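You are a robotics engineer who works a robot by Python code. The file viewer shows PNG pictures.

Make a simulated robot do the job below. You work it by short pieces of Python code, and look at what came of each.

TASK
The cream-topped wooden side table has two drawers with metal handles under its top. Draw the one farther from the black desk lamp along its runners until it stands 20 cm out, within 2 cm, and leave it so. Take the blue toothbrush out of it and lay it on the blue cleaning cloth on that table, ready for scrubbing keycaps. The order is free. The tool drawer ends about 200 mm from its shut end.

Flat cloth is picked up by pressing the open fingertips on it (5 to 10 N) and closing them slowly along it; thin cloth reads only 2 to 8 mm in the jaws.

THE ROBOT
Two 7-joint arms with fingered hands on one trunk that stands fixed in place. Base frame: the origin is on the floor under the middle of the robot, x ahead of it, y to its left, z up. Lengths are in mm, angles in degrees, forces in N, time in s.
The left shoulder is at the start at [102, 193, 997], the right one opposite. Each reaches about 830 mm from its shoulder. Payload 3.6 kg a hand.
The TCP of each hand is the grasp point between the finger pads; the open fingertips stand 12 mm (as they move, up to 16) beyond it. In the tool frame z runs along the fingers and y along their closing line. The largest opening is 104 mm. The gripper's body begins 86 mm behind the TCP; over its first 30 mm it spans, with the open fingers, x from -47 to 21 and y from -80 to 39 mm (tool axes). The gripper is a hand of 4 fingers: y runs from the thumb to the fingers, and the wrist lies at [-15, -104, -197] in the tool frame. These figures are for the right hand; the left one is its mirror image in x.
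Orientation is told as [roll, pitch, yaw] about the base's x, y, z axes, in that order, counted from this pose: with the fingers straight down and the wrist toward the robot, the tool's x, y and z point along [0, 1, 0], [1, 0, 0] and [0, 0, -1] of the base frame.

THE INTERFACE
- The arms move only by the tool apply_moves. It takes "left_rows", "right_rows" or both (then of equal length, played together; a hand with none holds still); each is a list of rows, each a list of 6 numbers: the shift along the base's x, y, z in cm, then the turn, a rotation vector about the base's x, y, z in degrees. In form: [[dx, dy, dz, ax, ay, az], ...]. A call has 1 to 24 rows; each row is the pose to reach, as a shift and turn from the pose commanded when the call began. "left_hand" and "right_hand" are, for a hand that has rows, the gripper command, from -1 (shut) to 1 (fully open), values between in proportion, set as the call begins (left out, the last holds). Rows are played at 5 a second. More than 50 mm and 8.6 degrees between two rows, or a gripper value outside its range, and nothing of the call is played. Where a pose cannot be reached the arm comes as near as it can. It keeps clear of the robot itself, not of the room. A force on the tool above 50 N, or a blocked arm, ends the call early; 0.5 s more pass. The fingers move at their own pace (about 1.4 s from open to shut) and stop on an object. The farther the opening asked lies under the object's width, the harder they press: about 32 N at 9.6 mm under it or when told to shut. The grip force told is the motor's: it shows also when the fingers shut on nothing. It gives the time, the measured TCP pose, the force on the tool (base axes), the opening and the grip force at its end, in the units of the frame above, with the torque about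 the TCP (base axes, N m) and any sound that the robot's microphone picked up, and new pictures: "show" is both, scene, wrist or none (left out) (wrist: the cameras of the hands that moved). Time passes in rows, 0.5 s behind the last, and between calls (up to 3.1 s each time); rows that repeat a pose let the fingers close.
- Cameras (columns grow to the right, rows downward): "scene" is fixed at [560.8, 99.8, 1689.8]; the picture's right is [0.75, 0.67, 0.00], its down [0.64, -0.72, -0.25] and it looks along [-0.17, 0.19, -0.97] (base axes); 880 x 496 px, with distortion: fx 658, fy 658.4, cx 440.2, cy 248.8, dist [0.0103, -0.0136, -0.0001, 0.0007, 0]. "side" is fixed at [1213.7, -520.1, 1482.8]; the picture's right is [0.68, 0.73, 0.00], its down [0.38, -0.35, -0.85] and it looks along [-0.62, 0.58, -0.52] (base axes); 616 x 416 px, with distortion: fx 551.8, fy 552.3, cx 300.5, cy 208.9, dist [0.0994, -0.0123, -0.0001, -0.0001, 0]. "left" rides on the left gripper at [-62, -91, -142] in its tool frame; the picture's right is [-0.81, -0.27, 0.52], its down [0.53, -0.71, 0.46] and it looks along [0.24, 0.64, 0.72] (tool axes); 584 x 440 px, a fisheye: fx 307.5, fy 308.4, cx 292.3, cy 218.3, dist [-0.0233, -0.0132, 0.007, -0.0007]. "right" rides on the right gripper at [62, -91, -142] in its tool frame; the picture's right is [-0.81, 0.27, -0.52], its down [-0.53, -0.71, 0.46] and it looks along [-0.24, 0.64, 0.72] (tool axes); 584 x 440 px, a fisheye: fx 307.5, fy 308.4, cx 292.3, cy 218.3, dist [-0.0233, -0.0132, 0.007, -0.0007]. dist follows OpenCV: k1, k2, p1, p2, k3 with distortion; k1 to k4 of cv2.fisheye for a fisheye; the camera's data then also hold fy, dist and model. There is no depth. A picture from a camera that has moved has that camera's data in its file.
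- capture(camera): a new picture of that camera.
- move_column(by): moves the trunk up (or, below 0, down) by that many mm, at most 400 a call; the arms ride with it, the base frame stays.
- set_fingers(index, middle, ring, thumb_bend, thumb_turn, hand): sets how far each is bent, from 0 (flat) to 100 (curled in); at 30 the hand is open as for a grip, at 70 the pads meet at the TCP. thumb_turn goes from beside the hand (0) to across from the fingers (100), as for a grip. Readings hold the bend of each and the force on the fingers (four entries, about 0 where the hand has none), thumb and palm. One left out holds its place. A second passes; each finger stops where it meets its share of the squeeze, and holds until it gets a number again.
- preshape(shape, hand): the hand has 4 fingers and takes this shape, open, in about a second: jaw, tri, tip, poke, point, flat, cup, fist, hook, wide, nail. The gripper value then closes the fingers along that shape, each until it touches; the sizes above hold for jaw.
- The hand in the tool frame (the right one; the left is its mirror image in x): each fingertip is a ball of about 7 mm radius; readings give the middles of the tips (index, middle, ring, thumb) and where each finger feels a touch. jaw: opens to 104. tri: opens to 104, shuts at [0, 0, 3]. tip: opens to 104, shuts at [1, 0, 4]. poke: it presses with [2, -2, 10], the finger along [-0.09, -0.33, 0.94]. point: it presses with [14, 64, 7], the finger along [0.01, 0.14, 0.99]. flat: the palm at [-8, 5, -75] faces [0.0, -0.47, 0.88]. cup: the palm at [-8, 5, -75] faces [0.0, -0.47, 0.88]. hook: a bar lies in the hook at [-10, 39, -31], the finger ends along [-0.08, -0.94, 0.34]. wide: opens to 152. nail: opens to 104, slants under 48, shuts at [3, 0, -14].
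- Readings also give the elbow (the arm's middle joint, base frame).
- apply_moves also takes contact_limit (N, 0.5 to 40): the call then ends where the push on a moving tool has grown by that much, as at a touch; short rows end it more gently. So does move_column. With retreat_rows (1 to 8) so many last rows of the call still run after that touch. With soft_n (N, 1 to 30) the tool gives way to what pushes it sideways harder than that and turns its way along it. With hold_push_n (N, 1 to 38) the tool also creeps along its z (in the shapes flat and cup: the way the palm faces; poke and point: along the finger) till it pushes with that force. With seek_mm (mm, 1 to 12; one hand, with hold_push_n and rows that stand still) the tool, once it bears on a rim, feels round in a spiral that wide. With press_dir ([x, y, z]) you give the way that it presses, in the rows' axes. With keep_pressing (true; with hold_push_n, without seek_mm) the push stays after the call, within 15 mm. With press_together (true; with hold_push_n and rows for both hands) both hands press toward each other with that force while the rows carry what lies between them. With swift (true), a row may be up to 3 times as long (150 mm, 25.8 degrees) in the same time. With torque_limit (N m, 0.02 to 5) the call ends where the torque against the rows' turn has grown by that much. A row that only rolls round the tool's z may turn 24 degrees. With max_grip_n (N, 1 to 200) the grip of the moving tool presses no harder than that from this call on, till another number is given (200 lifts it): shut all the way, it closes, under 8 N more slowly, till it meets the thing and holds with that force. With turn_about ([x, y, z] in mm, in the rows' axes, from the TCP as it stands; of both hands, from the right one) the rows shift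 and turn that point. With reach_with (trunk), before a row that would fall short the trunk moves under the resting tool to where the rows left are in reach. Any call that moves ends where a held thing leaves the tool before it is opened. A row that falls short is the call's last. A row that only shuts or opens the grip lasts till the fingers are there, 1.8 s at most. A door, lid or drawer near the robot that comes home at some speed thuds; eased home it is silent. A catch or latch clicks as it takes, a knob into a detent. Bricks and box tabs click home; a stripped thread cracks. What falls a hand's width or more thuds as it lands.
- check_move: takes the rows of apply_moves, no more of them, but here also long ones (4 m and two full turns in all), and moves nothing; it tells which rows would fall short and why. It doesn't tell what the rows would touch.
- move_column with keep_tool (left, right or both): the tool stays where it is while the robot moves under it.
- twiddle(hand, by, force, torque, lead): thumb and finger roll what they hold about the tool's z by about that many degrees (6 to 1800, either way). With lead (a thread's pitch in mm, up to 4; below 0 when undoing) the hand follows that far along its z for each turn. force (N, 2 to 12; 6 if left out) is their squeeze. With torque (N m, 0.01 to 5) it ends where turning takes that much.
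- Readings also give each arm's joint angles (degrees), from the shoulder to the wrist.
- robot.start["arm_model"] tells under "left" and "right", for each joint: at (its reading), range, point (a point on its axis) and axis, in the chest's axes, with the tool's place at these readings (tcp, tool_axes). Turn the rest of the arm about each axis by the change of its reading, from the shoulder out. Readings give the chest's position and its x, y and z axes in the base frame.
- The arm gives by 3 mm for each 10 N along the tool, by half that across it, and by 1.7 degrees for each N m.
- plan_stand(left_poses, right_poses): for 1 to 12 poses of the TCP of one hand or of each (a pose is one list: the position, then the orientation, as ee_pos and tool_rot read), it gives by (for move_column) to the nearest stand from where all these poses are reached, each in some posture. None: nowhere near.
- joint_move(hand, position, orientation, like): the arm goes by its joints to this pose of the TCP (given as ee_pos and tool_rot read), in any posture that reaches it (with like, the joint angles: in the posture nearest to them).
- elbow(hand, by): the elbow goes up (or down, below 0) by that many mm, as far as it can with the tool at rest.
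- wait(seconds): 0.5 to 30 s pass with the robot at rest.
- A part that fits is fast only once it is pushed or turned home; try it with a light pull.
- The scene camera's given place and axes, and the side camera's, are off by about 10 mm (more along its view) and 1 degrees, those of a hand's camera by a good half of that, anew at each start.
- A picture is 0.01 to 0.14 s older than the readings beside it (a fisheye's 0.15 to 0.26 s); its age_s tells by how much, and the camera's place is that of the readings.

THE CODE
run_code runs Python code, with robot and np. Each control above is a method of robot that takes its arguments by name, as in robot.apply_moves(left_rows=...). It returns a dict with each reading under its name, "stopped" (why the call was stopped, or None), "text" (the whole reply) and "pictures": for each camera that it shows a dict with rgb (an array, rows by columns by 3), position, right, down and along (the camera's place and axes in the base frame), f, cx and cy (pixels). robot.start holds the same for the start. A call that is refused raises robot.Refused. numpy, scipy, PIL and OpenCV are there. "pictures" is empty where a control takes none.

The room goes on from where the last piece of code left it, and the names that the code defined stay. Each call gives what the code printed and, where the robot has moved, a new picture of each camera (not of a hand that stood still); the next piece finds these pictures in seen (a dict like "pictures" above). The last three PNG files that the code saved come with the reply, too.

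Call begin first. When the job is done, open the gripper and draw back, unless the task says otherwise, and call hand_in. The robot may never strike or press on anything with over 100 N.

Request:
begin()

```text
The code runs in /workdir/runs/start0.
clock: 0.0
left_ee_pos: [364.4, 381.6, 995.9]
left_tool_rot: [0.0, 0.0, 0.1]
left_force: [-0.2, 0.1, 1.2]
left_ft_torque: [-0.01, -0.02, 0.02]
left_finger_gap: 103.8
left_grasp_force: 0.0
left_shape: jaw
left_bend: [30.0, 30.0, 30.0, 30.0, 97.0]
left_finger forces: [0.1, 0.1, 0.0, 0.0, 0.0, 0.0]
left_fingertips: [[-6.0, 57.4, 3.2], [10.7, 58.8, 3.7], [28.0, 59.6, 0.0], [0.0, -58.9, 2.2]]
left_joint angles: [34.6, 79.8, 58.3, 126.4, 94.1, -108.6, 29.3]
left_elbow: [114.1, 502.8, 966.1]
right_ee_pos: [559.2, 40.3, 979.6]
right_tool_rot: [0.0, 0.1, 0.0]
right_force: [0.9, -0.9, 0.3]
right_ft_torque: [-0.02, 0.0, -0.01]
right_finger_gap: 103.5
right_grasp_force: 0.0
right_shape: jaw
right_bend: [30.0, 30.0, 30.0, 30.0, 97.0]
right_finger forces: [0.0, 0.0, 0.0, 0.1, 0.1, 0.0]
right_fingertips: [[6.0, 57.8, 2.6], [-10.9, 60.2, 3.9], [-26.9, 58.7, 0.4], [0.4, -59.6, 1.8]]
right_joint angles: [150.0, 15.8, -83.7, 94.0, -104.4, 93.1, -102.9]
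right_elbow: [388.6, -250.2, 1114.8]
trunk travel left (down, up): [-225.0, 311.0]
chest position: [86.1, 1.2, 1010.0]
chest axes: [[0.7872, 0.0002, -0.6166], [-0.0002, 1.0, 0.0], [0.6166, 0.0001, 0.7872]]
at 0 s; pictures: scene, right, left, side
```

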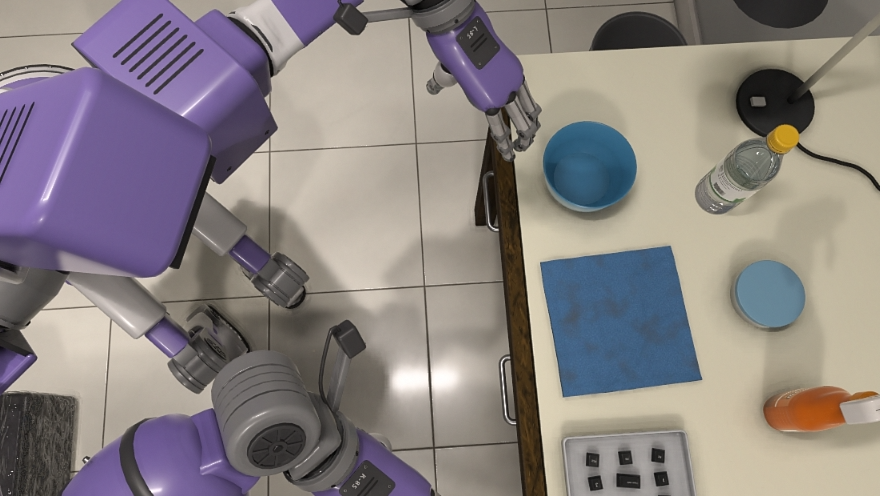

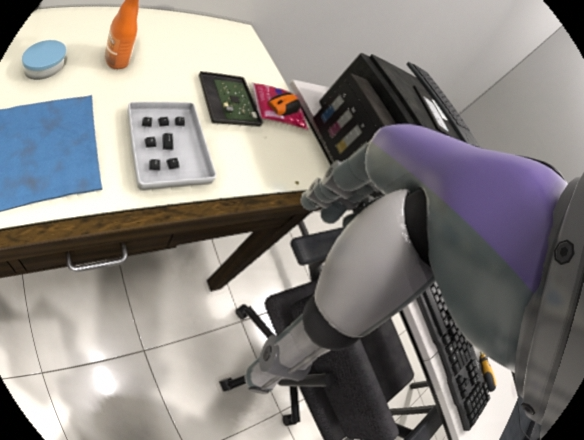

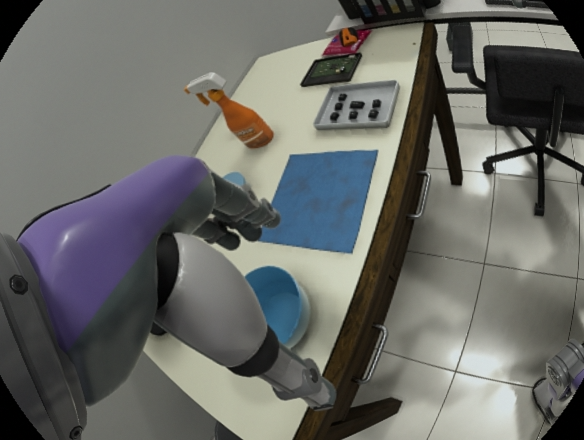

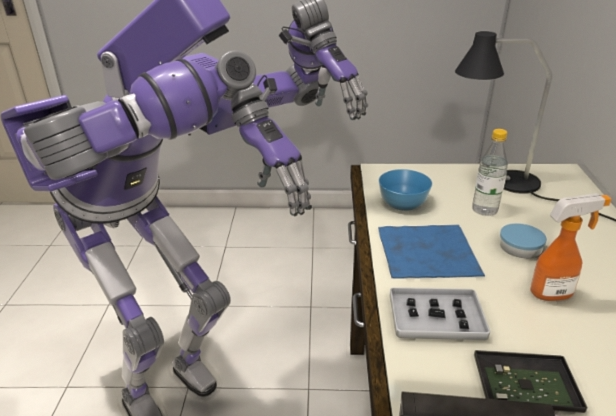

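```python
import numpy as np, cv2, os
from PIL import Image
st=robot.start
print(st.keys())
for k,v in st['pictures'].items():
    print(k,{a:(b if a!='rgb' else b.shape) for a,b in v.items()})
print(st['arm_model'])
def save(p,name,s=2,box=None):
    im=Image.fromarray(p['rgb'] if isinstance(p,dict) else p)
    if box: im=im.crop(box)
    im=im.resize((int(im.width*s),int(im.height*s)),Image.LANCZOS); im.save(name)
P0=st['pictures']
save(P0['scene'],'a.png',2); save(P0['right'],'b.png',2.5); save(P0['side'],'c.png',2.5)
print(os.getcwd(),os.listdir('.'))
```

```text
dict_keys(['stopped', 'text', 'clock', 'left_ee_pos', 'left_tool_rot', 'left_force', 'left_ft_torque', 'left_finger_gap', 'left_grasp_force', 'left_shape', 'left_bend', 'left_finger forces', 'left_fingertips', 'left_joint angles', 'left_elbow', 'right_ee_pos', 'right_tool_rot', 'right_force', 'right_ft_torque', 'right_finger_gap', 'right_grasp_force', 'right_shape', 'right_bend', 'right_finger forces', 'right_fingertips', 'right_joint angles', 'right_elbow', 'trunk travel left (down, up)', 'chest position', 'chest axes', 'pictures', 'arm_model'])
scene {'position': array([ 560.8,   99.8, 1689.8]), 'right': array([0.7467, 0.6652, 0.    ]), 'down': array([ 0.6436, -0.7226, -0.2522]), 'along': array([-0.1678,  0.1884, -0.9677]), 'f': 658.0, 'cx': 440.2, 'cy': 248.8, 'fy': 658.4, 'dist': array([ 0.0103, -0.0136, -0.0001,  0.0007,  0.    ]), 'model': 'radial', 'age_s': 0.038, 'rgb': (496, 880, 3)}
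right {'position': array([ 469.2,  103.1, 1121.1]), 'right': array([ 0.2745, -0.8106,  0.5172]), 'down': array([-0.714 , -0.5321, -0.455 ]), 'along': array([ 0.644 , -0.2444, -0.7249]), 'f': 307.5, 'cx': 292.3, 'cy': 218.3, 'fy': 308.4, 'dist': array([-0.0233, -0.0132,  0.007 , -0.0007]), 'model': 'fisheye', 'age_s': 0.189, 'rgb': (440, 584, 3)}
left {'position': array([ 275.4,  319.2, 1136.6]), 'right': array([-0.2748, -0.8107, -0.5169]), 'down': array([-0.7142,  0.532 , -0.4548]), 'along': array([ 0.6438,  0.2441, -0.7253]), 'f': 307.5, 'cx': 292.3, 'cy': 218.3, 'fy': 308.4, 'dist': array([-0.0233, -0.0132,  0.007 , -0.0007]), 'model': 'fisheye', 'age_s': 0.226, 'rgb': (440, 584, 3)}
side {'position': array([1213.7, -520.1, 1482.8]), 'right': array([0.6819, 0.7314, 0.    ]), 'down': array([ 0.38  , -0.3542, -0.8545]), 'along': array([-0.625 ,  0.5827, -0.5195]), 'f': 551.8, 'cx': 300.5, 'cy': 208.9, 'fy': 552.3, 'dist': array([ 0.0994, -0.0123, -0.0001, -0.0001,  0.    ]), 'model': 'radial', 'age_s': 0.027, 'rgb': (416, 616, 3)}
{'left': {'at': [34.64, 79.77, 58.34, 126.43, 94.09, -108.63, 29.25], 'range': [[-66.0, 170.0], [-23.0, 147.0], [-147.0, 147.0], [2.0, 144.0], [-164.0, 164.0], [-115.0, 115.0], [-172.0, 172.0]], 'point': [[20.0, 124.6, 0.0], [20.0, 192.6, 0.0], [29.5, 284.7, -13.7], [50.2, 504.1, -16.8], [43.0, 487.1, 78.1], [24.3, 396.5, 250.7], [77.4, 396.5, 236.5]], 'axis': [[0.0, -1.0, 0.0], [0.8227, 0.0, 0.5685], [-0.1009, -0.9841, 0.1461], [0.9939, -0.0932, 0.0589], [0.0956, 0.4629, -0.8812], [-0.1257, -0.8726, -0.472], [-0.9663, -0.0001, 0.2576]], 'slides': [False, False, False, False, False, False, False], 'tcp': [228.1, 381.5, 159.8], 'tool_axes': [[-0.0002, 1.0, -0.0002], [0.7872, 0.0003, 0.6167], [0.6167, -0.0001, -0.7872]]}, 'right': {'at': [149.98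, 15.8, -83.69, 94.02, -104.38, 93.08, -102.95], 'range': [[-66.0, 170.0], [-23.0, 147.0], [-147.0, 147.0], [2.0, 144.0], [-164.0, 164.0], [-115.0, 115.0], [-172.0, 172.0]], 'point': [[20.0, -124.6, 0.0], [20.0, -192.6, 0.0], [65.1, -218.1, 78.0], [171.4, -249.7, 268.4], [186.0, -165.9, 314.4], [187.3, 24.6, 359.5], [240.4, 24.6, 345.4]], 'axis': [[0.0, -1.0, 0.0], [0.8659, 0.0, -0.5003], [0.4814, -0.2722, 0.8332], [-0.8756, -0.1058, 0.4713], [0.0063, 0.9731, 0.2302], [-0.2504, 0.2244, -0.9418], [0.9664, -0.0008, -0.2571]], 'slides': [False, False, False, False, False, False, False], 'tcp': [391.2, 39.5, 268.7], 'tool_axes': [[0.0008, 1.0, 0.0002], [0.7869, -0.0008, 0.6171], [0.6171, -0.0004, -0.7869]]}}
/workdir/runs/start0 ['now.json', '.link', '.new', 'a.png', '.mark', 'c.png', '.shown', 'printed.txt', 'pics', 'b.png']
at 0 s; pictures: a.png, b.png, c.png
```

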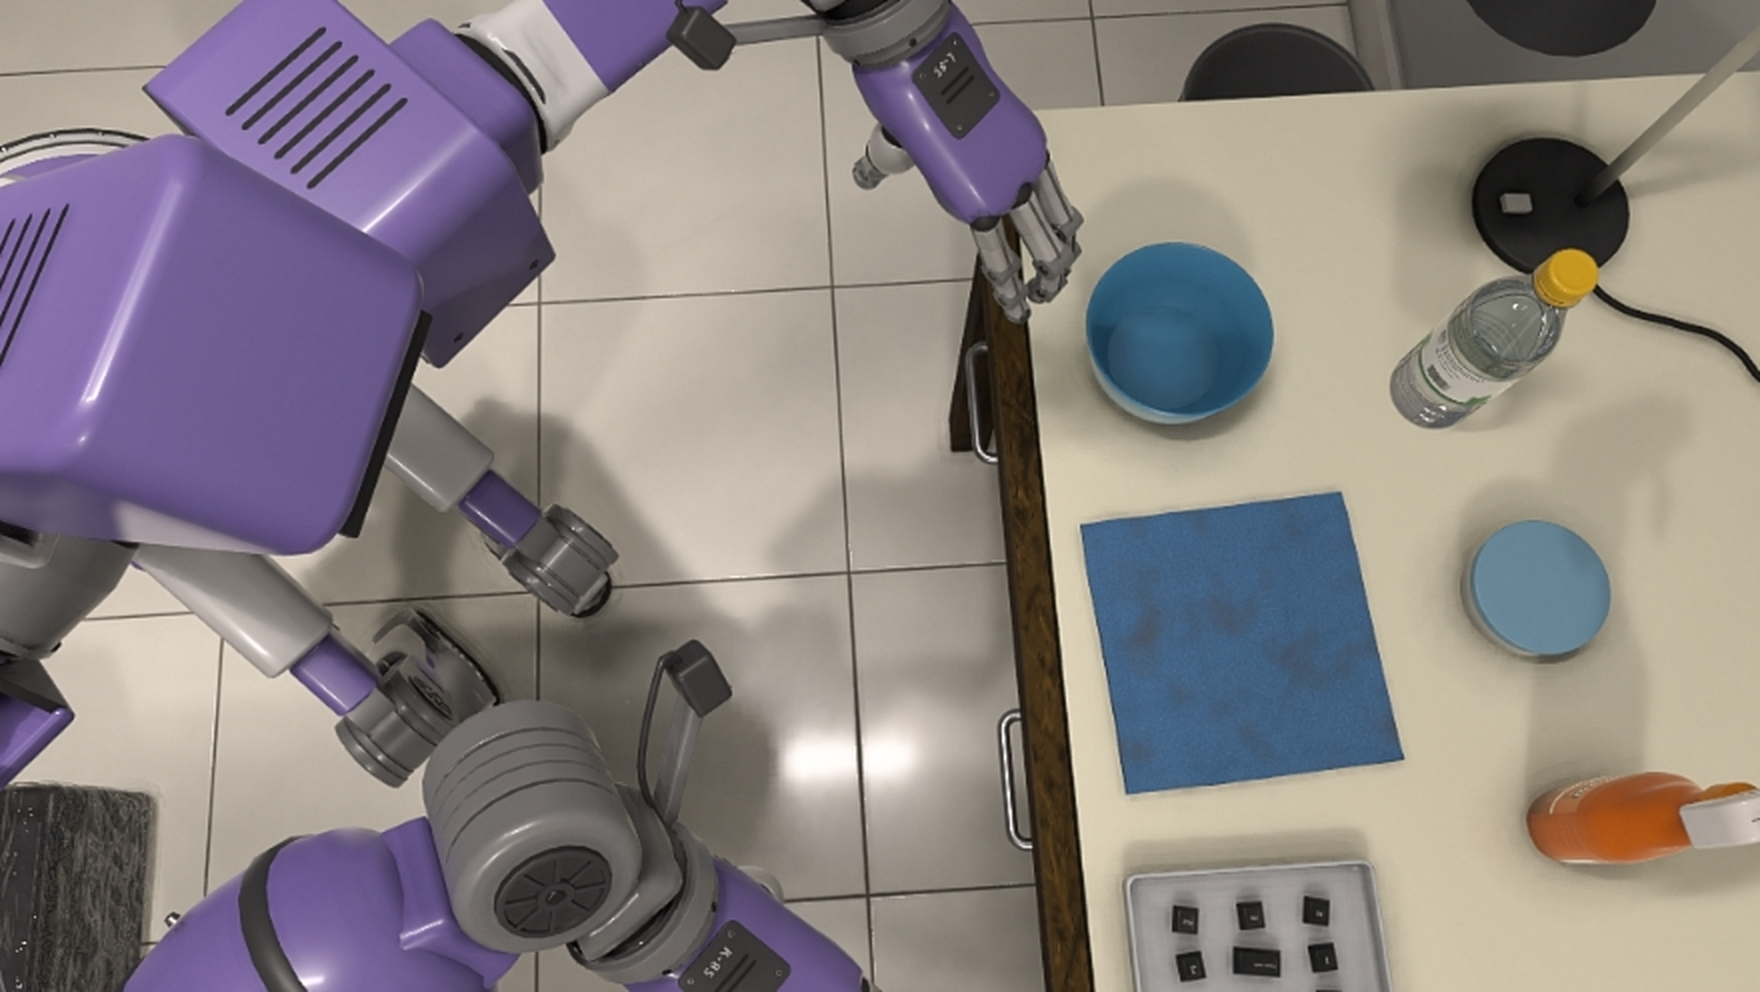

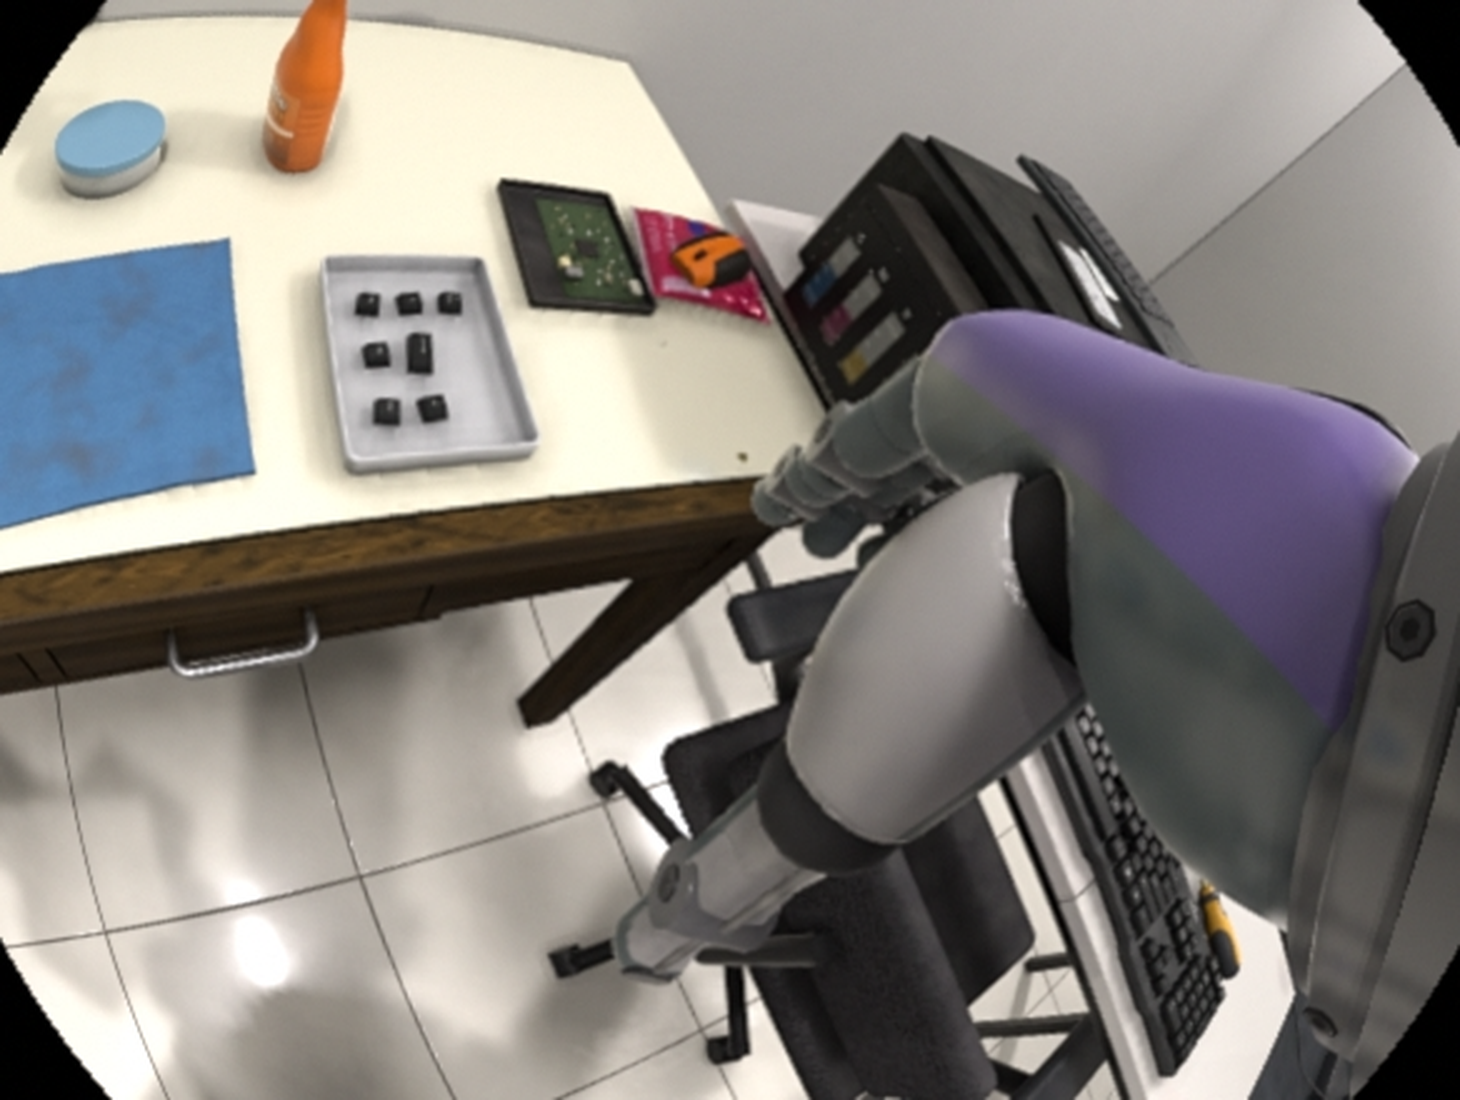

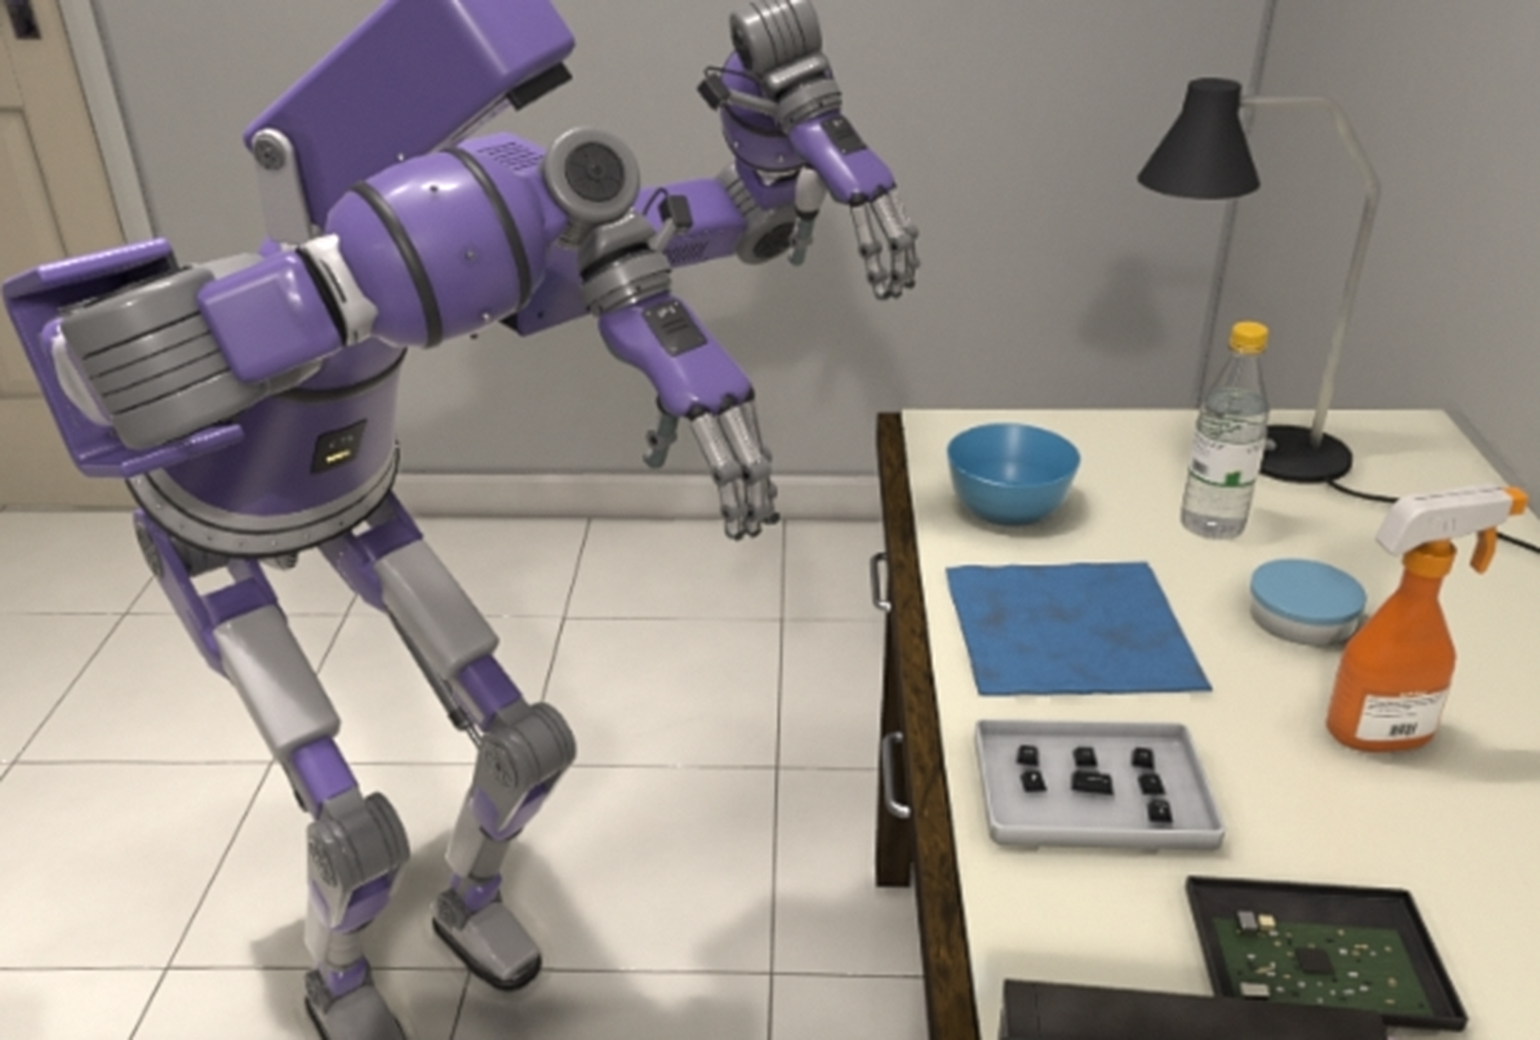

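```python
from scipy.spatial.transform import Rotation as Ro
def ray(p,u,v):
    K=np.array([[p['f'],0,p['cx']],[0,p.get('fy',p['f']),p['cy']],[0,0,1.]])
    pt=np.array([[[u,v]]],float)
    if p['model']=='fisheye': n=cv2.fisheye.undistortPoints(pt,K,np.array(p['dist'],float))[0,0]
    else: n=cv2.undistortPoints(pt,K,np.array(p['dist'],float))[0,0]
    d=n[0]*np.array(p['right'])+n[1]*np.array(p['down'])+np.array(p['along'])
    return np.array(p['position'],float),d/np.linalg.norm(d)
def proj(p,X):
    X=np.atleast_2d(np.array(X,float))-np.array(p['position'])
    c=np.stack([X@np.array(p['right']),X@np.array(p['down']),X@np.array(p['along'])],1)
    K=np.array([[p['f'],0,p['cx']],[0,p.get('fy',p['f']),p['cy']],[0,0,1.]])
    if p['model']=='fisheye': q=cv2.fisheye.projectPoints(c[None],np.zeros(3),np.zeros(3),K,np.array(p['dist'],float))[0]
    else: q=cv2.projectPoints(c,np.zeros(3),np.zeros(3),K,np.array(p['dist'],float))[0]
    return q.reshape(-1,2)
def tri(obs):
    A=np.zeros((3,3));b=np.zeros(3);R=[]
    for p,u,v in obs:
        o,d=ray(p,u,v);M=np.eye(3)-np.outer(d,d);A+=M;b+=M@o;R.append((o,M))
    X=np.linalg.solve(A,b)
    return X.round(1),[round(float(np.linalg.norm(M@(X-o))),1) for o,M in R]
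def onz(p,u,v,z):
    o,d=ray(p,u,v);return (o+d*(z-o[2])/d[2]).round(1)
S,Sd,Rr,Ll=P0['scene'],P0['side'],P0['right'],P0['left']
print('cloth near right',tri([(S,563,397),(Sd,391.5,277),(Rr,101.5,189),(Ll,378,150)]))
print('cloth far right',tri([(S,702,379.5),(Sd,484,275.5),(Rr,92,95.5),(Ll,290,154)]))
print('cloth near left',tri([(S,540.5,262),(Sd,378.5,227),(Ll,352,252.5)]))
print('cloth far left',tri([(S,670.5,246),(Sd,458.5,224.7)]))
print('handle R end',tri([(S,507,420),(Sd,356.5,323),(Rr,126,258),(Ll,429,175)]))
print('handle L end',tri([(S,502,360),(Sd,354,297),(Rr,70,266),(Ll,420,214)]))
print('handle2 R end',tri([(S,490,227),(Sd,351,241),(Ll,385,329)]))
print('table corner',tri([(Sd,361,164)]+[(S,511,55)]))
save(P0['left'],'a.png',2.5)
```

```text
cloth near right (array([662.6, 252. , 737.4]), [14.2, 10.3, 2.1, 9.3])
cloth far right (array([793.9, 400.2, 738.1]), [12.8, 9.8, 3.1, 10.0])
cloth near left (array([515.5, 381.3, 738. ]), [12.7, 10.4, 8.9])
cloth far left (array([651.9, 512. , 759.5]), [5.5, 5.5])
handle R end (array([632.6, 182.3, 630.7]), [13.7, 10.1, 2.9, 11.8])
handle L end (array([567. , 248.5, 629.8]), [14.5, 6.3, 4.3, 7.4])
handle2 R end (array([411.2, 401.5, 637. ]), [13.4, 10.0, 8.8])
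table corner (array([272.8, 595.7, 755. ]), [2.4, 2.4])
at 0 s; pictures: a.png
```

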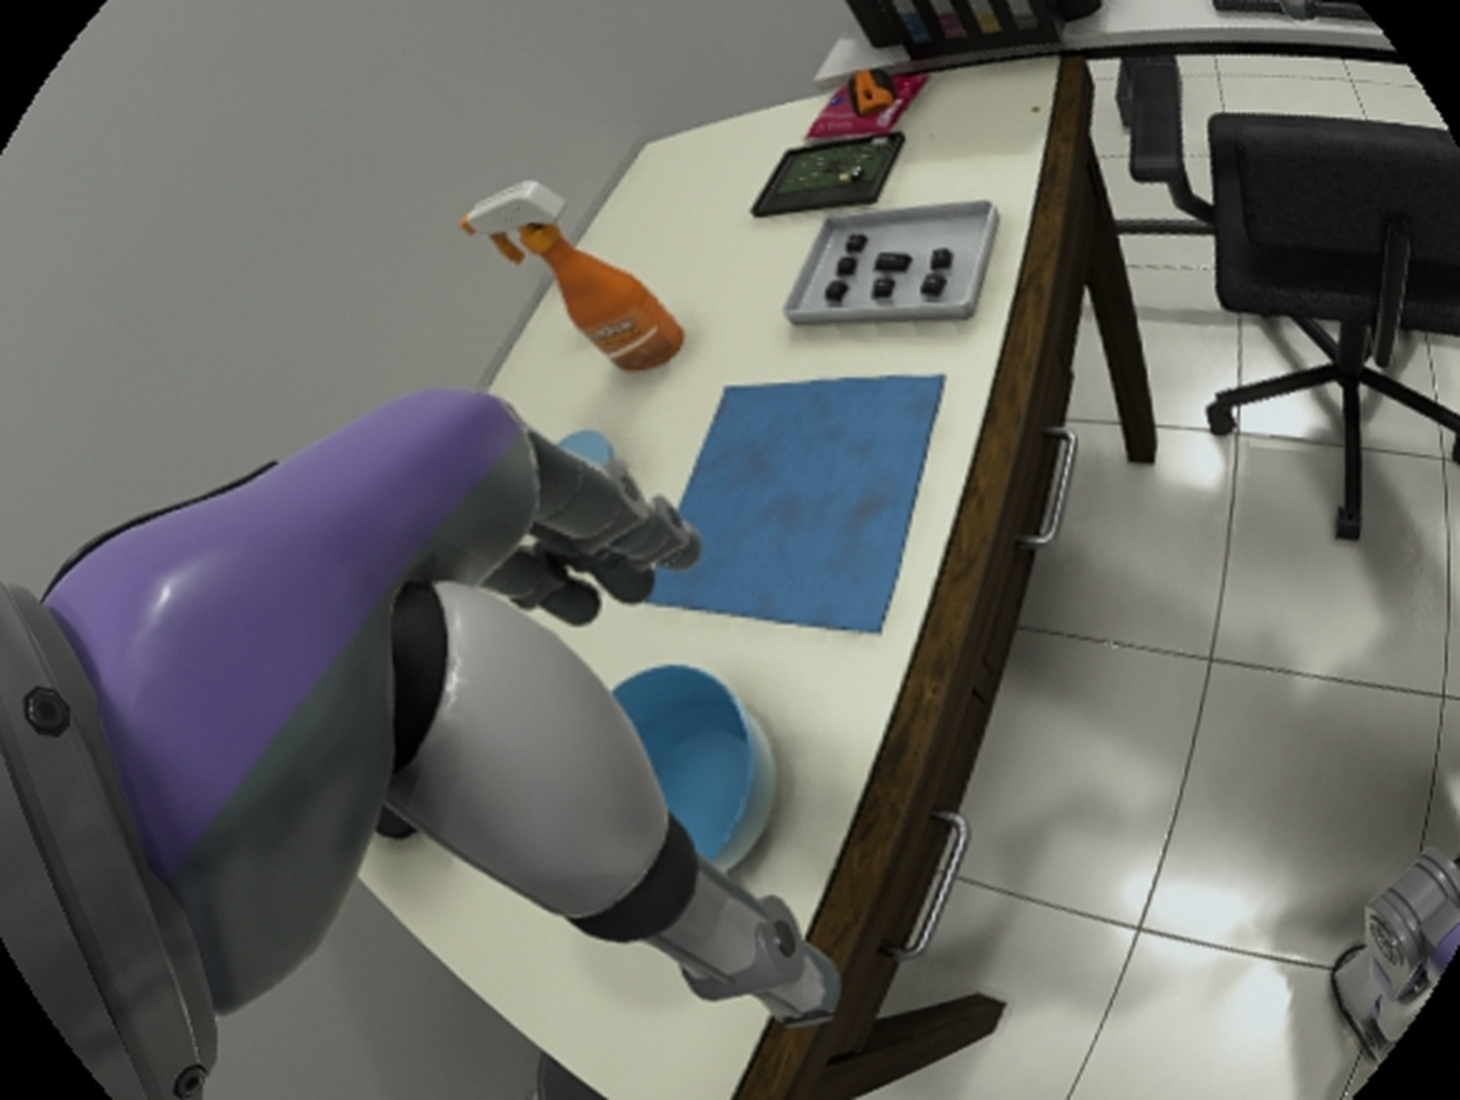

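```python
R0=np.array([[0,1,0],[1,0,0],[0,0,-1.]]).T
def RM(rpy): return Ro.from_euler('xyz',rpy,degrees=True).as_matrix()@R0
def RPY(R): return Ro.from_matrix(R@R0.T).as_euler('xyz',degrees=True)
last=dict(st)
def upd(r):
    global last
    last=r; return r
def pose(h): return np.array(last[h+'_ee_pos'],float),RM(last[h+'_tool_rot'])
def rows_to(h,pos,rpy,step=30,astep=6,frm=None):
    p,R=frm if frm is not None else pose(h)
    d=np.array(pos,float)-p
    rv=Ro.from_matrix((RM(rpy) if np.ndim(rpy)==1 else rpy)@R.T).as_rotvec(degrees=True)
    n=max(1,int(np.ceil(max(np.linalg.norm(d)/step,np.linalg.norm(rv)/astep))))
    return [list(np.r_[d*(i/n)/10,rv*(i/n)]) for i in range(1,n+1)]
def brief(r,h):
    print('stopped',r['stopped'],'t',r.get('clock'))
    for k in ['ee_pos','tool_rot','force','ft_torque','finger_gap','grasp_force','finger forces','joint angles','elbow']:
        print(' ',k,r.get(h+'_'+k))
    for l in r['text'].split('\n'):
        if not l.startswith(('left_','right_','clock','chest axes')): print(' |',l)
def go(h,pos,rpy,step=30,astep=6,quiet=False,**kw):
    rows=rows_to(h,pos,rpy,step,astep)
    assert len(rows)<=24,len(rows)
    r=upd(robot.apply_moves(**{h+'_rows':rows},**kw))
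    if not quiet: brief(r,h)
    return r
def chk(h,wps):
    p,R=pose(h);rows=[]
    for pos,rpy in wps:
        rows.append(list(np.r_[(np.array(pos)-p)/10,Ro.from_matrix((RM(rpy) if np.ndim(rpy)==1 else rpy)@R.T).as_rotvec(degrees=True)]))
    r=robot.check_move(**{h+'_rows':rows}); print(r['text'] if isinstance(r,dict) else r); return r
r=chk('right',[([480,95,800],[0,-30,45]),([520,135,660],[0,-55,45]),([603,218,630],[0,-55,45]),([459,74,630],[0,-55,45]),([420,35,650],[0,-55,45])])
print(robot.plan_stand(right_poses=[[603,218,630,0,-55,45],[459,74,630,0,-55,45],[560,170,610,0,0,45],[660,380,760,0,0,45]]))
```

```text
right hand would fall short: row 2, 3, 4, 5 (row 2: joint 5, 7 at its end (1 is at the shoulder); short by 135.0 mm and 23.0 degrees; another posture of the arm reaches the last pose; with reach_with the robot looks for a place from which the rows are in reach)
right fingertips at the last pose, as now bent (base frame): [[442.0, 64.0, 696.0], [455.0, 53.0, 697.0], [464.0, 38.0, 699.0], [398.0, 12.0, 601.0]]
{'stopped': None, 'text': 'by: None', 'by': None, 'pictures': {}}
at 0 s; pictures: scene, side
```

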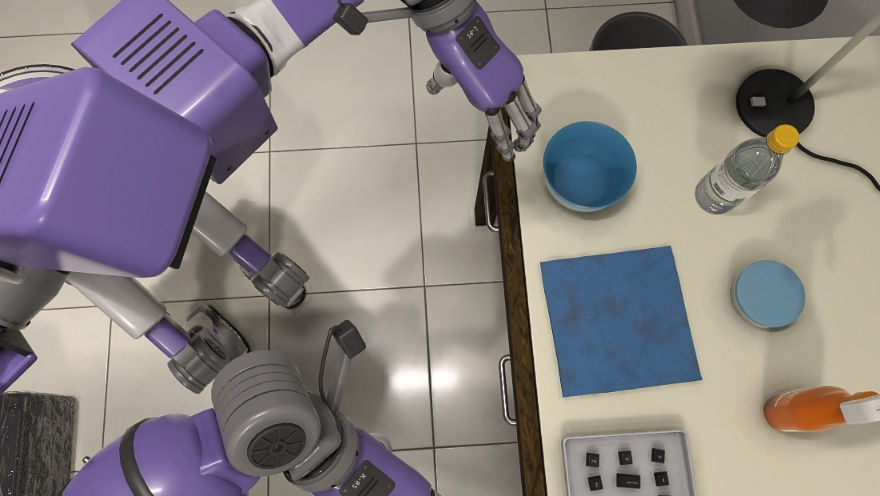

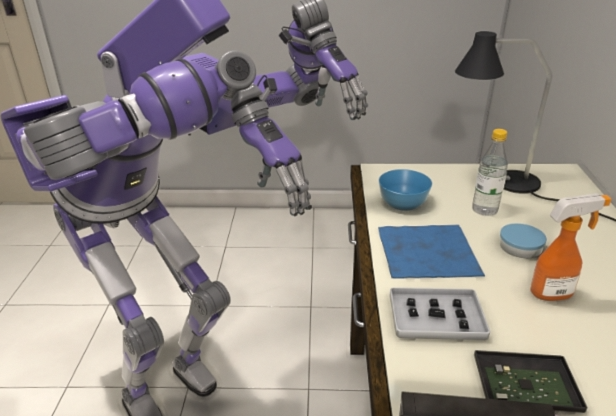

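```python
from scipy.optimize import least_squares
AM=st['arm_model']
def chest(r=None):
    r=r or last
    return np.array(r['chest position'],float),np.array(r['chest axes'],float).T
def fk(h,q,ch=None):
    a=AM[h];c,C=ch or chest()
    R=np.eye(3);t=np.zeros(3);pts=[]
    for i in range(7):
        ax=np.array(a['axis'][i]);ax=ax/np.linalg.norm(ax);p=np.array(a['point'][i])
        pts.append(c+C@(R@p+t))
        Ri=Ro.from_rotvec(ax*np.radians(q[i]-a['at'][i])).as_matrix()
        t=t+R@(p-Ri@p);R=R@Ri
    return c+C@(R@np.array(a['tcp'])+t),C@R@np.array(a['tool_axes']).T,np.array(pts)
p,R,pts=fk('right',AM['right']['at']);print(p,RPY(R),pts.round())
def ik(h,pos,rpy,q0,ch=None,w=0.02):
    Rt=RM(rpy) if np.ndim(rpy)==1 else rpy;rg=np.array(AM[h]['range']);q0=np.clip(q0,rg[:,0]+3.1,rg[:,1]-3.1)
    def f(q):
        p,R,_=fk(h,q,ch)
        return np.r_[p-pos,Ro.from_matrix(R@Rt.T).as_rotvec(degrees=True)*4,w*(q-q0)]
    s=least_squares(f,q0,bounds=(rg[:,0]+3,rg[:,1]-3),max_nfev=60)
    return s.x,np.linalg.norm(s.fun[:6])
def ikall(h,pos,rpy,n=16,ch=None):
    rg=np.array(AM[h]['range']);rs=np.random.RandomState(0);out=[]
    for i in range(n):
        q,e=ik(h,np.array(pos,float),rpy,rs.uniform(rg[:,0],rg[:,1]),ch)
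        if e<3: out.append((min((q-rg[:,0]).min(),(rg[:,1]-q).min()),q))
    out.sort(key=lambda x:-x[0])
    for m,q in out[:6]: print('  margin',round(m),q.round(),'elbow',fk(h,q,ch)[2][3].round())
    return out
for h in ['right','left']:
  for ps in [[603,218,630,0,-55,45],[459,74,630,0,-55,45],[560,170,610,0,0,45],[560,170,610,0,0,0],[620,350,760,0,0,45],[620,350,760,0,0,0]]:
    print(h,ps,robot.plan_stand(**{h+'_poses':[ps]})['by']);ikall(h,ps[:3],ps[3:],8)
```

```text
[559.72516  40.80511 980.30672] [-0.01978969 -0.03315971 -0.03248163] [[ 102. -123.  998.]
 [ 102. -191.  998.]
 [ 185. -217. 1031.]
 [ 387. -248. 1116.]
 [ 426. -165. 1143.]
 [ 455.   26. 1178.]
 [ 488.   26. 1134.]]
right [603, 218, 630, 0, -55, 45] -100.0
  margin 25 [ 88.   2. -98.  60. -80. -35. 142.] elbow [ 341. -176.  795.]
  margin 20 [ 67.  -3. -55.  60.  39.  12. -17.] elbow [ 264. -152.  733.]
  margin 16 [ 62.  -7. -45.  60.  -3.  10.  15.] elbow [ 245. -134.  725.]
  margin 3 [  54.  -20.  -18.   60.  103.  -22. -117.] elbow [206. -76. 725.]
right [459, 74, 630, 0, -55, 45] 0.0
  margin 39 [ 34.  22. -42. 105.   4.   5.   9.] elbow [ 103. -288.  700.]
  margin 39 [ 71.  36. -91. 105. -83. -39. 123.] elbow [ 248. -351.  771.]
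  margin 25 [ 22.   2. -20. 105.  93. -25. -96.] elbow [  44. -195.  690.]
  margin 3 [ 18. -20.  -1. 105.  78. -49. -99.] elbow [ 29. -84. 712.]
right [560, 170, 610, 0, 0, 45] -100.0
  margin 25 [ 105.    2.  -93.   72. -134.   48. -142.] elbow [ 388. -175.  872.]
  margin 17 [  92.    1.  -74.   73. -144.   57. -155.] elbow [ 358. -168.  818.]
  margin 5 [ 67. -18. -31.  72.   7. -70.  -9.] elbow [266. -81. 755.]
  margin 3 [ 66. -20. -28.  72.   5. -70. -12.] elbow [260. -72. 755.]
right [560, 170, 610, 0, 0, 0] -100.0
  margin 14 [ 109.   -9. -103.   68.   37.  -72.   93.] elbow [ 387. -113.  893.]
  margin 13 [ 112.  -10. -107.   68. -140.   71.  -85.] elbow [ 390. -110.  904.]
  margin 3 [  95.   -9.  -83.   68. -161.   79. -101.] elbow [ 358. -116.  834.]
  margin 3 [ 70. -20. -46.  68. -17. -80.  50.] elbow [272. -65. 767.]
  margin 3 [ 70. -20. -46.  68. -17. -80.  50.] elbow [272. -65. 767.]
  margin 3 [ 70. -20. -46.  68. -17. -80.  50.] elbow [272. -65. 767.]
right [620, 350, 760, 0, 0, 45] None
right [620, 350, 760, 0, 0, 0] None
left [603, 218, 630, 0, -55, 45] -100.0
  margin 29 [ 56.  14. -46.  82. -70. -86.  95.] elbow [214. 251. 711.]
  margin 23 [ 46.  -0. -23.  82. -90. -68.  92.] elbow [170. 181. 692.]
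  margin 15 [  43.   -8.  -13.   82. -100.  -59.   93.] elbow [158. 144. 693.]
  margin 6 [  82.   25.  -88.   82.  -36. -109.  113.] elbow [306. 298. 784.]
left [459, 74, 630, 0, -55, 45] 0.0
  margin 15 [  32.   -8.  -44.   88. -102.  -89.   91.] elbow [ 88. 131. 691.]
  margin 14 [  30.   -9.  -42.   88. -104.  -87.   91.] elbow [ 83. 125. 692.]
  margin 5 [  47.    3.  -65.   88.  -82. -110.   90.] elbow [165. 186. 691.]
  margin 3 [  49.    4.  -68.   88.  -80. -112.   91.] elbow [174. 190. 693.]
left [560, 170, 610, 0, 0, 45] 0.0
  margin 17 [ 56.   5. -21. 101. -23. -98.  58.] elbow [224. 210. 709.]
  margin 9 [  93.   36.  -79.  101. -155.   97.  -72.] elbow [326. 352. 847.]
  margin 3 [ 52. -20.   2. 101. -44. -83.  36.] elbow [200.  88. 720.]
left [560, 170, 610, 0, 0, 0] 0.0
  margin 36 [ 111.   49. -105.  108.   30.  -57.   83.] elbow [316. 410. 924.]
  margin 36 [ 53.  21. -20. 108.  11. -79.  25.] elbow [203. 296. 719.]
  margin 35 [ 51.  16. -15. 108.   8. -80.  19.] elbow [197. 270. 709.]
  margin 10 [  82.   47.  -67.  108. -154.   67. -117.] elbow [271. 406. 840.]
  margin 6 [  70.   42.  -50.  108. -158.   71. -128.] elbow [247. 386. 797.]
  margin 3 [ 51. -20.  15. 108. -11. -79. -20.] elbow [196.  94. 716.]
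left [620, 350, 760, 0, 0, 45] 0.0
  margin 32 [121.  58. -87.  96.  49. -83.  86.] elbow [292. 442. 975.]
  margin 27 [ 111.   57.  -73.   96. -136.   88.  -98.] elbow [290. 440. 948.]
  margin 10 [  77.   28.  -11.   96.    5. -105.   46.] elbow [298. 336. 799.]
  margin 3 [ -14.  144.   20.   96. -105.   48.  -73.] elbow [ 322.  369. 1135.]
  margin 3 [159. -16. 144.  96.  74.  13. 157.] elbow [ 375.  123. 1134.]
  margin 3 [ -14.  144.   20.   96. -105.   48.  -73.] elbow [ 322.  369. 1135.]
left [620, 350, 760, 0, 0, 0] 0.0
  margin 32 [ 74.  45. -14.  95.  44. -83.  13.] elbow [258. 410. 834.]
  margin 31 [ 74.  44. -13.  95.  43. -84.  13.] elbow [259. 407. 831.]
  margin 23 [ 104.   66.  -65.   95. -117.   60. -149.] elbow [245. 468. 946.]
  margin 7 [  -8.  140.    8.   95.  -87.   12. -132.] elbow [ 296.  392. 1144.]
  margin 3 [107. -20.  69.  95. -36. -89. -65.] elbow [387. 113. 897.]
at 0 s; pictures: scene, side
```

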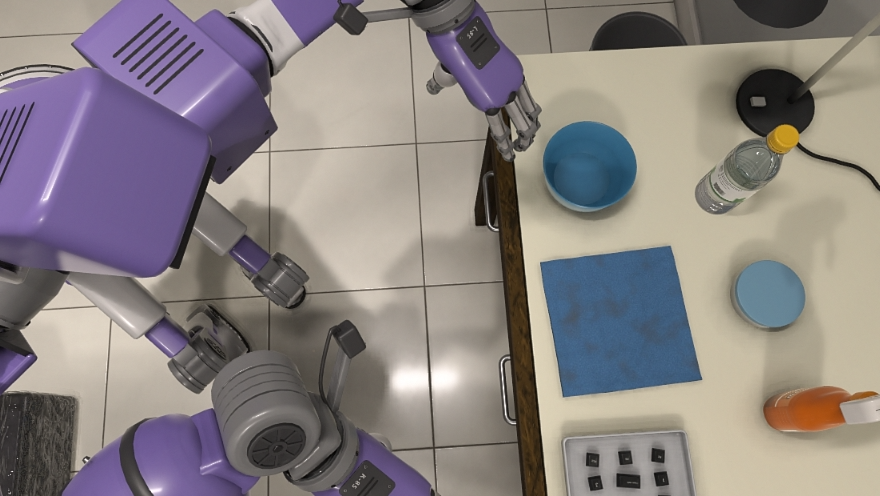

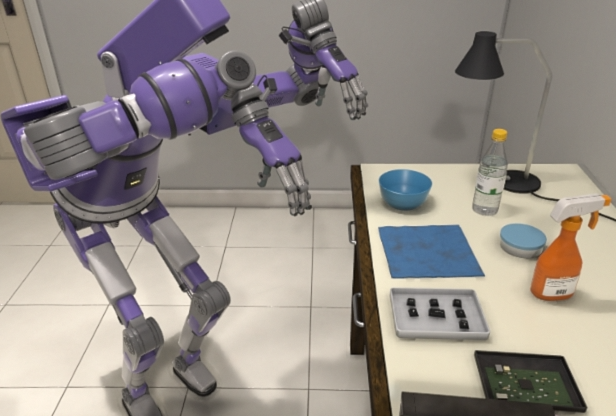

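```python
print('chair caster',onz(Ll,488,168,20),onz(Rr,242,312,20))
print('chair hub',onz(Ll,541,148,90))
print('chair back top-left @900',onz(Ll,485,48,900),onz(Ll,485,48,800), onz(Ll,584,55,800))
q0=np.array(last['right_joint angles'])
for tgt in [([480,20,880],[0,-40,45]),([470,60,780],[0,-45,45])]:
    print(tgt)
    out=ikall('right',tgt[0],tgt[1],20)
    for like in [[80,25,-85,95,-85,-35,125],[80,25,-85,95,95,35,-55],[70,25,-60,95,0,-20,20],[100,25,-90,95,-140,30,-160]]:
        q,e=ik('right',np.array(tgt[0],float),tgt[1],np.array(like,float))
        print(' like',like,'->',q.round(),round(e,1))
        print('   ',[fk('right',q0+(q-q0)*s)[0].round().tolist() for s in np.linspace(0,1,7)])
```

```text
chair caster [ 898.  -196.6   20. ] [ 895.  -212.8   20. ]
chair hub [ 782.7 -428.2   90. ]
chair back top-left @900 [547.4  73.6 900. ] [662.4 -30.2 800. ] [ 517.8 -182.3  800. ]
([480, 20, 880], [0, -40, 45])
 like [80, 25, -85, 95, -85, -35, 125] -> [ 136.   52. -106.  141.    3.  -43.   91.] 4.5
    [[560.0, 41.0, 980.0], [500.0, 110.0, 949.0], [451.0, 149.0, 964.0], [442.0, 154.0, 988.0], [463.0, 128.0, 985.0], [484.0, 82.0, 945.0], [484.0, 21.0, 879.0]]
 like [80, 25, -85, 95, 95, 35, -55] -> [ 167.   37. -141.  141.  161.   47.  -48.] 4.6
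    [[560.0, 41.0, 980.0], [392.0, 54.0, 922.0], [259.0, 65.0, 976.0], [245.0, 100.0, 1074.0], [345.0, 128.0, 1107.0], [461.0, 102.0, 1026.0], [484.0, 21.0, 879.0]]
 like [70, 25, -60, 95, 0, -20, 20] -> [ 79.  41. -45. 141.  29. -56.  36.] 4.5
    [[560.0, 41.0, 980.0], [453.0, 149.0, 962.0], [386.0, 187.0, 1044.0], [413.0, 159.0, 1122.0], [489.0, 105.0, 1112.0], [528.0, 58.0, 1011.0], [484.0, 21.0, 879.0]]
 like [100, 25, -90, 95, -140, 30, -160] -> [  93.   49.  -61.  141. -157.   49. -128.] 4.6
    [[560.0, 41.0, 980.0], [567.0, 44.0, 945.0], [566.0, 45.0, 916.0], [557.0, 42.0, 896.0], [541.0, 37.0, 883.0], [516.0, 29.0, 878.0], [484.0, 21.0, 879.0]]
([470, 60, 780], [0, -45, 45])
  margin 10 [ 38.  11. -27. 134.  25. -47. -10.] elbow [ 129. -239.  689.]
  margin 10 [ 39.  13. -29. 134.  24. -46.  -7.] elbow [ 134. -248.  691.]
  margin 10 [ 40.  14. -29. 134.  23. -46.  -6.] elbow [ 137. -253.  692.]
  margin 10 [ 48.  26. -40. 134.  13. -41.  16.] elbow [ 176. -310.  717.]
  margin 10 [ 56.  33. -49. 134.   4. -39.  32.] elbow [ 206. -343.  744.]
  margin 10 [ 66.  39. -60. 134.  -5. -39.  48.] elbow [ 237. -367.  776.]
 like [80, 25, -85, 95, -85, -35, 125] -> [ 107.   43. -103.  134.  -27.  -49.   94.] 0.0
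    [[560.0, 41.0, 980.0], [512.0, 120.0, 924.0], [467.0, 168.0, 916.0], [455.0, 178.0, 920.0], [468.0, 157.0, 901.0], [478.0, 116.0, 850.0], [470.0, 60.0, 780.0]]
 like [80, 25, -85, 95, 95, 35, -55] -> [ 107.   43. -103.  134.  153.   49.  -86.] 0.0
    [[560.0, 41.0, 980.0], [386.0, 62.0, 909.0], [262.0, 67.0, 984.0], [284.0, 68.0, 1096.0], [414.0, 71.0, 1107.0], [513.0, 71.0, 971.0], [470.0, 60.0, 780.0]]
 like [70, 25, -60, 95, 0, -20, 20] -> [ 57.  33. -49. 134.   4. -39.  33.] 0.0
    [[560.0, 41.0, 980.0], [465.0, 145.0, 926.0], [397.0, 195.0, 967.0], [411.0, 188.0, 1019.0], [473.0, 146.0, 1004.0], [509.0, 99.0, 908.0], [470.0, 60.0, 780.0]]
 like [100, 25, -90, 95, -140, 30, -160] -> [  48.   25.  -37.  134. -161.   41. -169.] 7.1
    [[560.0, 41.0, 980.0], [548.0, 81.0, 910.0], [528.0, 111.0, 861.0], [509.0, 126.0, 830.0], [495.0, 122.0, 809.0], [484.0, 99.0, 794.0], [472.0, 58.0, 781.0]]
at 0 s; pictures: none, as the robot has not moved
```

```python
q,e=ik('right',np.array([490,70,790.]),[0,-35,45],np.array([100,35,-95,125,-25,-49,90.]));print(q.round(),e)
print([fk('right',q0+(q-q0)*s)[0].round().tolist() for s in np.linspace(0,1,7)])
r=upd(robot.joint_move(hand='right',position=[490,70,790],orientation=[0,-35,45],like=[float(x) for x in q]));brief(r,'right')
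```

```text
[114.  39. -99. 132.  -1. -49.  82.] 0.007315818364116026
[[560.0, 41.0, 980.0], [497.0, 127.0, 935.0], [446.0, 180.0, 946.0], [444.0, 193.0, 967.0], [476.0, 173.0, 949.0], [501.0, 130.0, 883.0], [490.0, 70.0, 790.0]]
stopped None t 3.9
  ee_pos [489.8, 70.9, 790.7]
  tool_rot [0.2, -35.0, 45.1]
  force [0.1, 0.1, 0.4]
  ft_torque [0.0, 0.0, 0.02]
  finger_gap 103.8
  grasp_force 0.0
  finger forces [0.1, 0.1, 0.1, 0.0, 0.0, 0.1]
  joint angles [116.3, 39.2, -100.9, 131.4, -1.6, -48.9, 84.2]
  elbow [353.6, -368.0, 938.8]
 | trunk travel left (down, up): [-225.0, 311.0]
 | chest position: [86.2, 1.3, 1009.6]
at 4 s; pictures: scene, right, side
```

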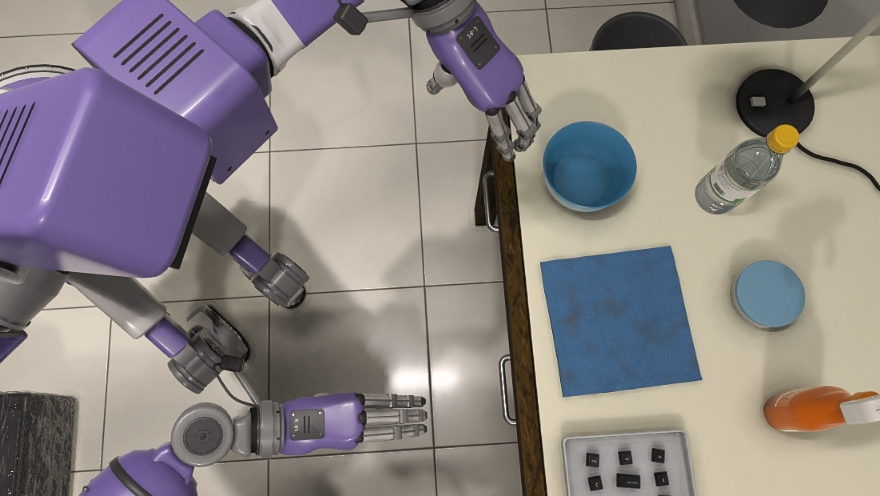

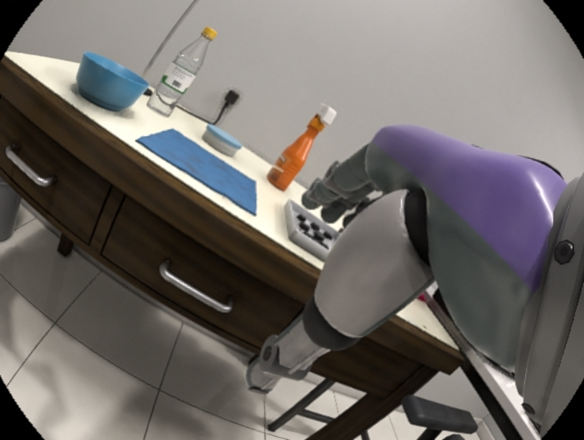

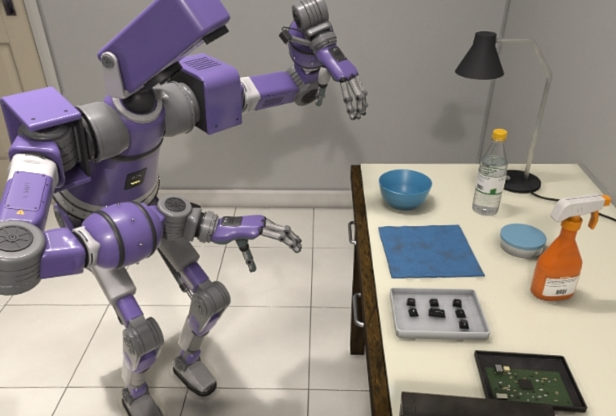

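```python
V1=seen['right']; S1=seen['scene']; Sd1=seen['side']
r=go('right',[490,105,680],[0,-35,45])
V2=robot.capture(camera='right')
print(V2.keys())
V2=V2['pictures']['right'] if 'pictures' in V2 else V2
r=go('right',[560,110,700],[0,-15,45])
V3=robot.capture(camera='right');V3=V3['pictures']['right'] if 'pictures' in V3 else V3
save(V1,'a.png',2.5);save(V2,'b.png',2.5);save(V3,'c.png',2.5)
```

```text
stopped None t 5.2
  ee_pos [489.2, 104.3, 679.9]
  tool_rot [0.1, -35.0, 44.8]
  force [-0.3, 0.3, 0.4]
  ft_torque [0.02, 0.01, 0.03]
  finger_gap 103.8
  grasp_force 0.0
  finger forces [0.0, 0.1, 0.1, 0.0, 0.0, 0.0]
  joint angles [99.4, 30.5, -102.5, 116.6, -20.9, -46.4, 88.8]
  elbow [349.6, -326.2, 854.8]
 | right joints allow a turn about the tool's z of: [130.0, -260.0]
 | trunk travel left (down, up): [-225.0, 311.0]
 | chest position: [85.6, 0.0, 1009.6]
dict_keys(['stopped', 'text', 'taken', 'pictures'])
stopped None t 6.5
  ee_pos [562.7, 109.3, 699.3]
  tool_rot [-0.2, -15.0, 45.1]
  force [0.9, 0.0, 0.3]
  ft_torque [0.0, -0.01, -0.02]
  finger_gap 103.8
  grasp_force 0.1
  finger forces [0.0, 0.1, 0.0, 0.0, 0.1, 0.1]
  joint angles [125.6, 18.9, -112.0, 100.5, 28.0, -36.7, 74.9]
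  elbow [402.8, -269.7, 974.0]
 | right joints allow a turn about the tool's z of: [160.0, -130.0]
 | trunk travel left (down, up): [-225.0, 311.0]
 | chest position: [86.7, 0.1, 1010.3]
at 6 s; pictures: scene, right, side, a.png, b.png, c.png
```

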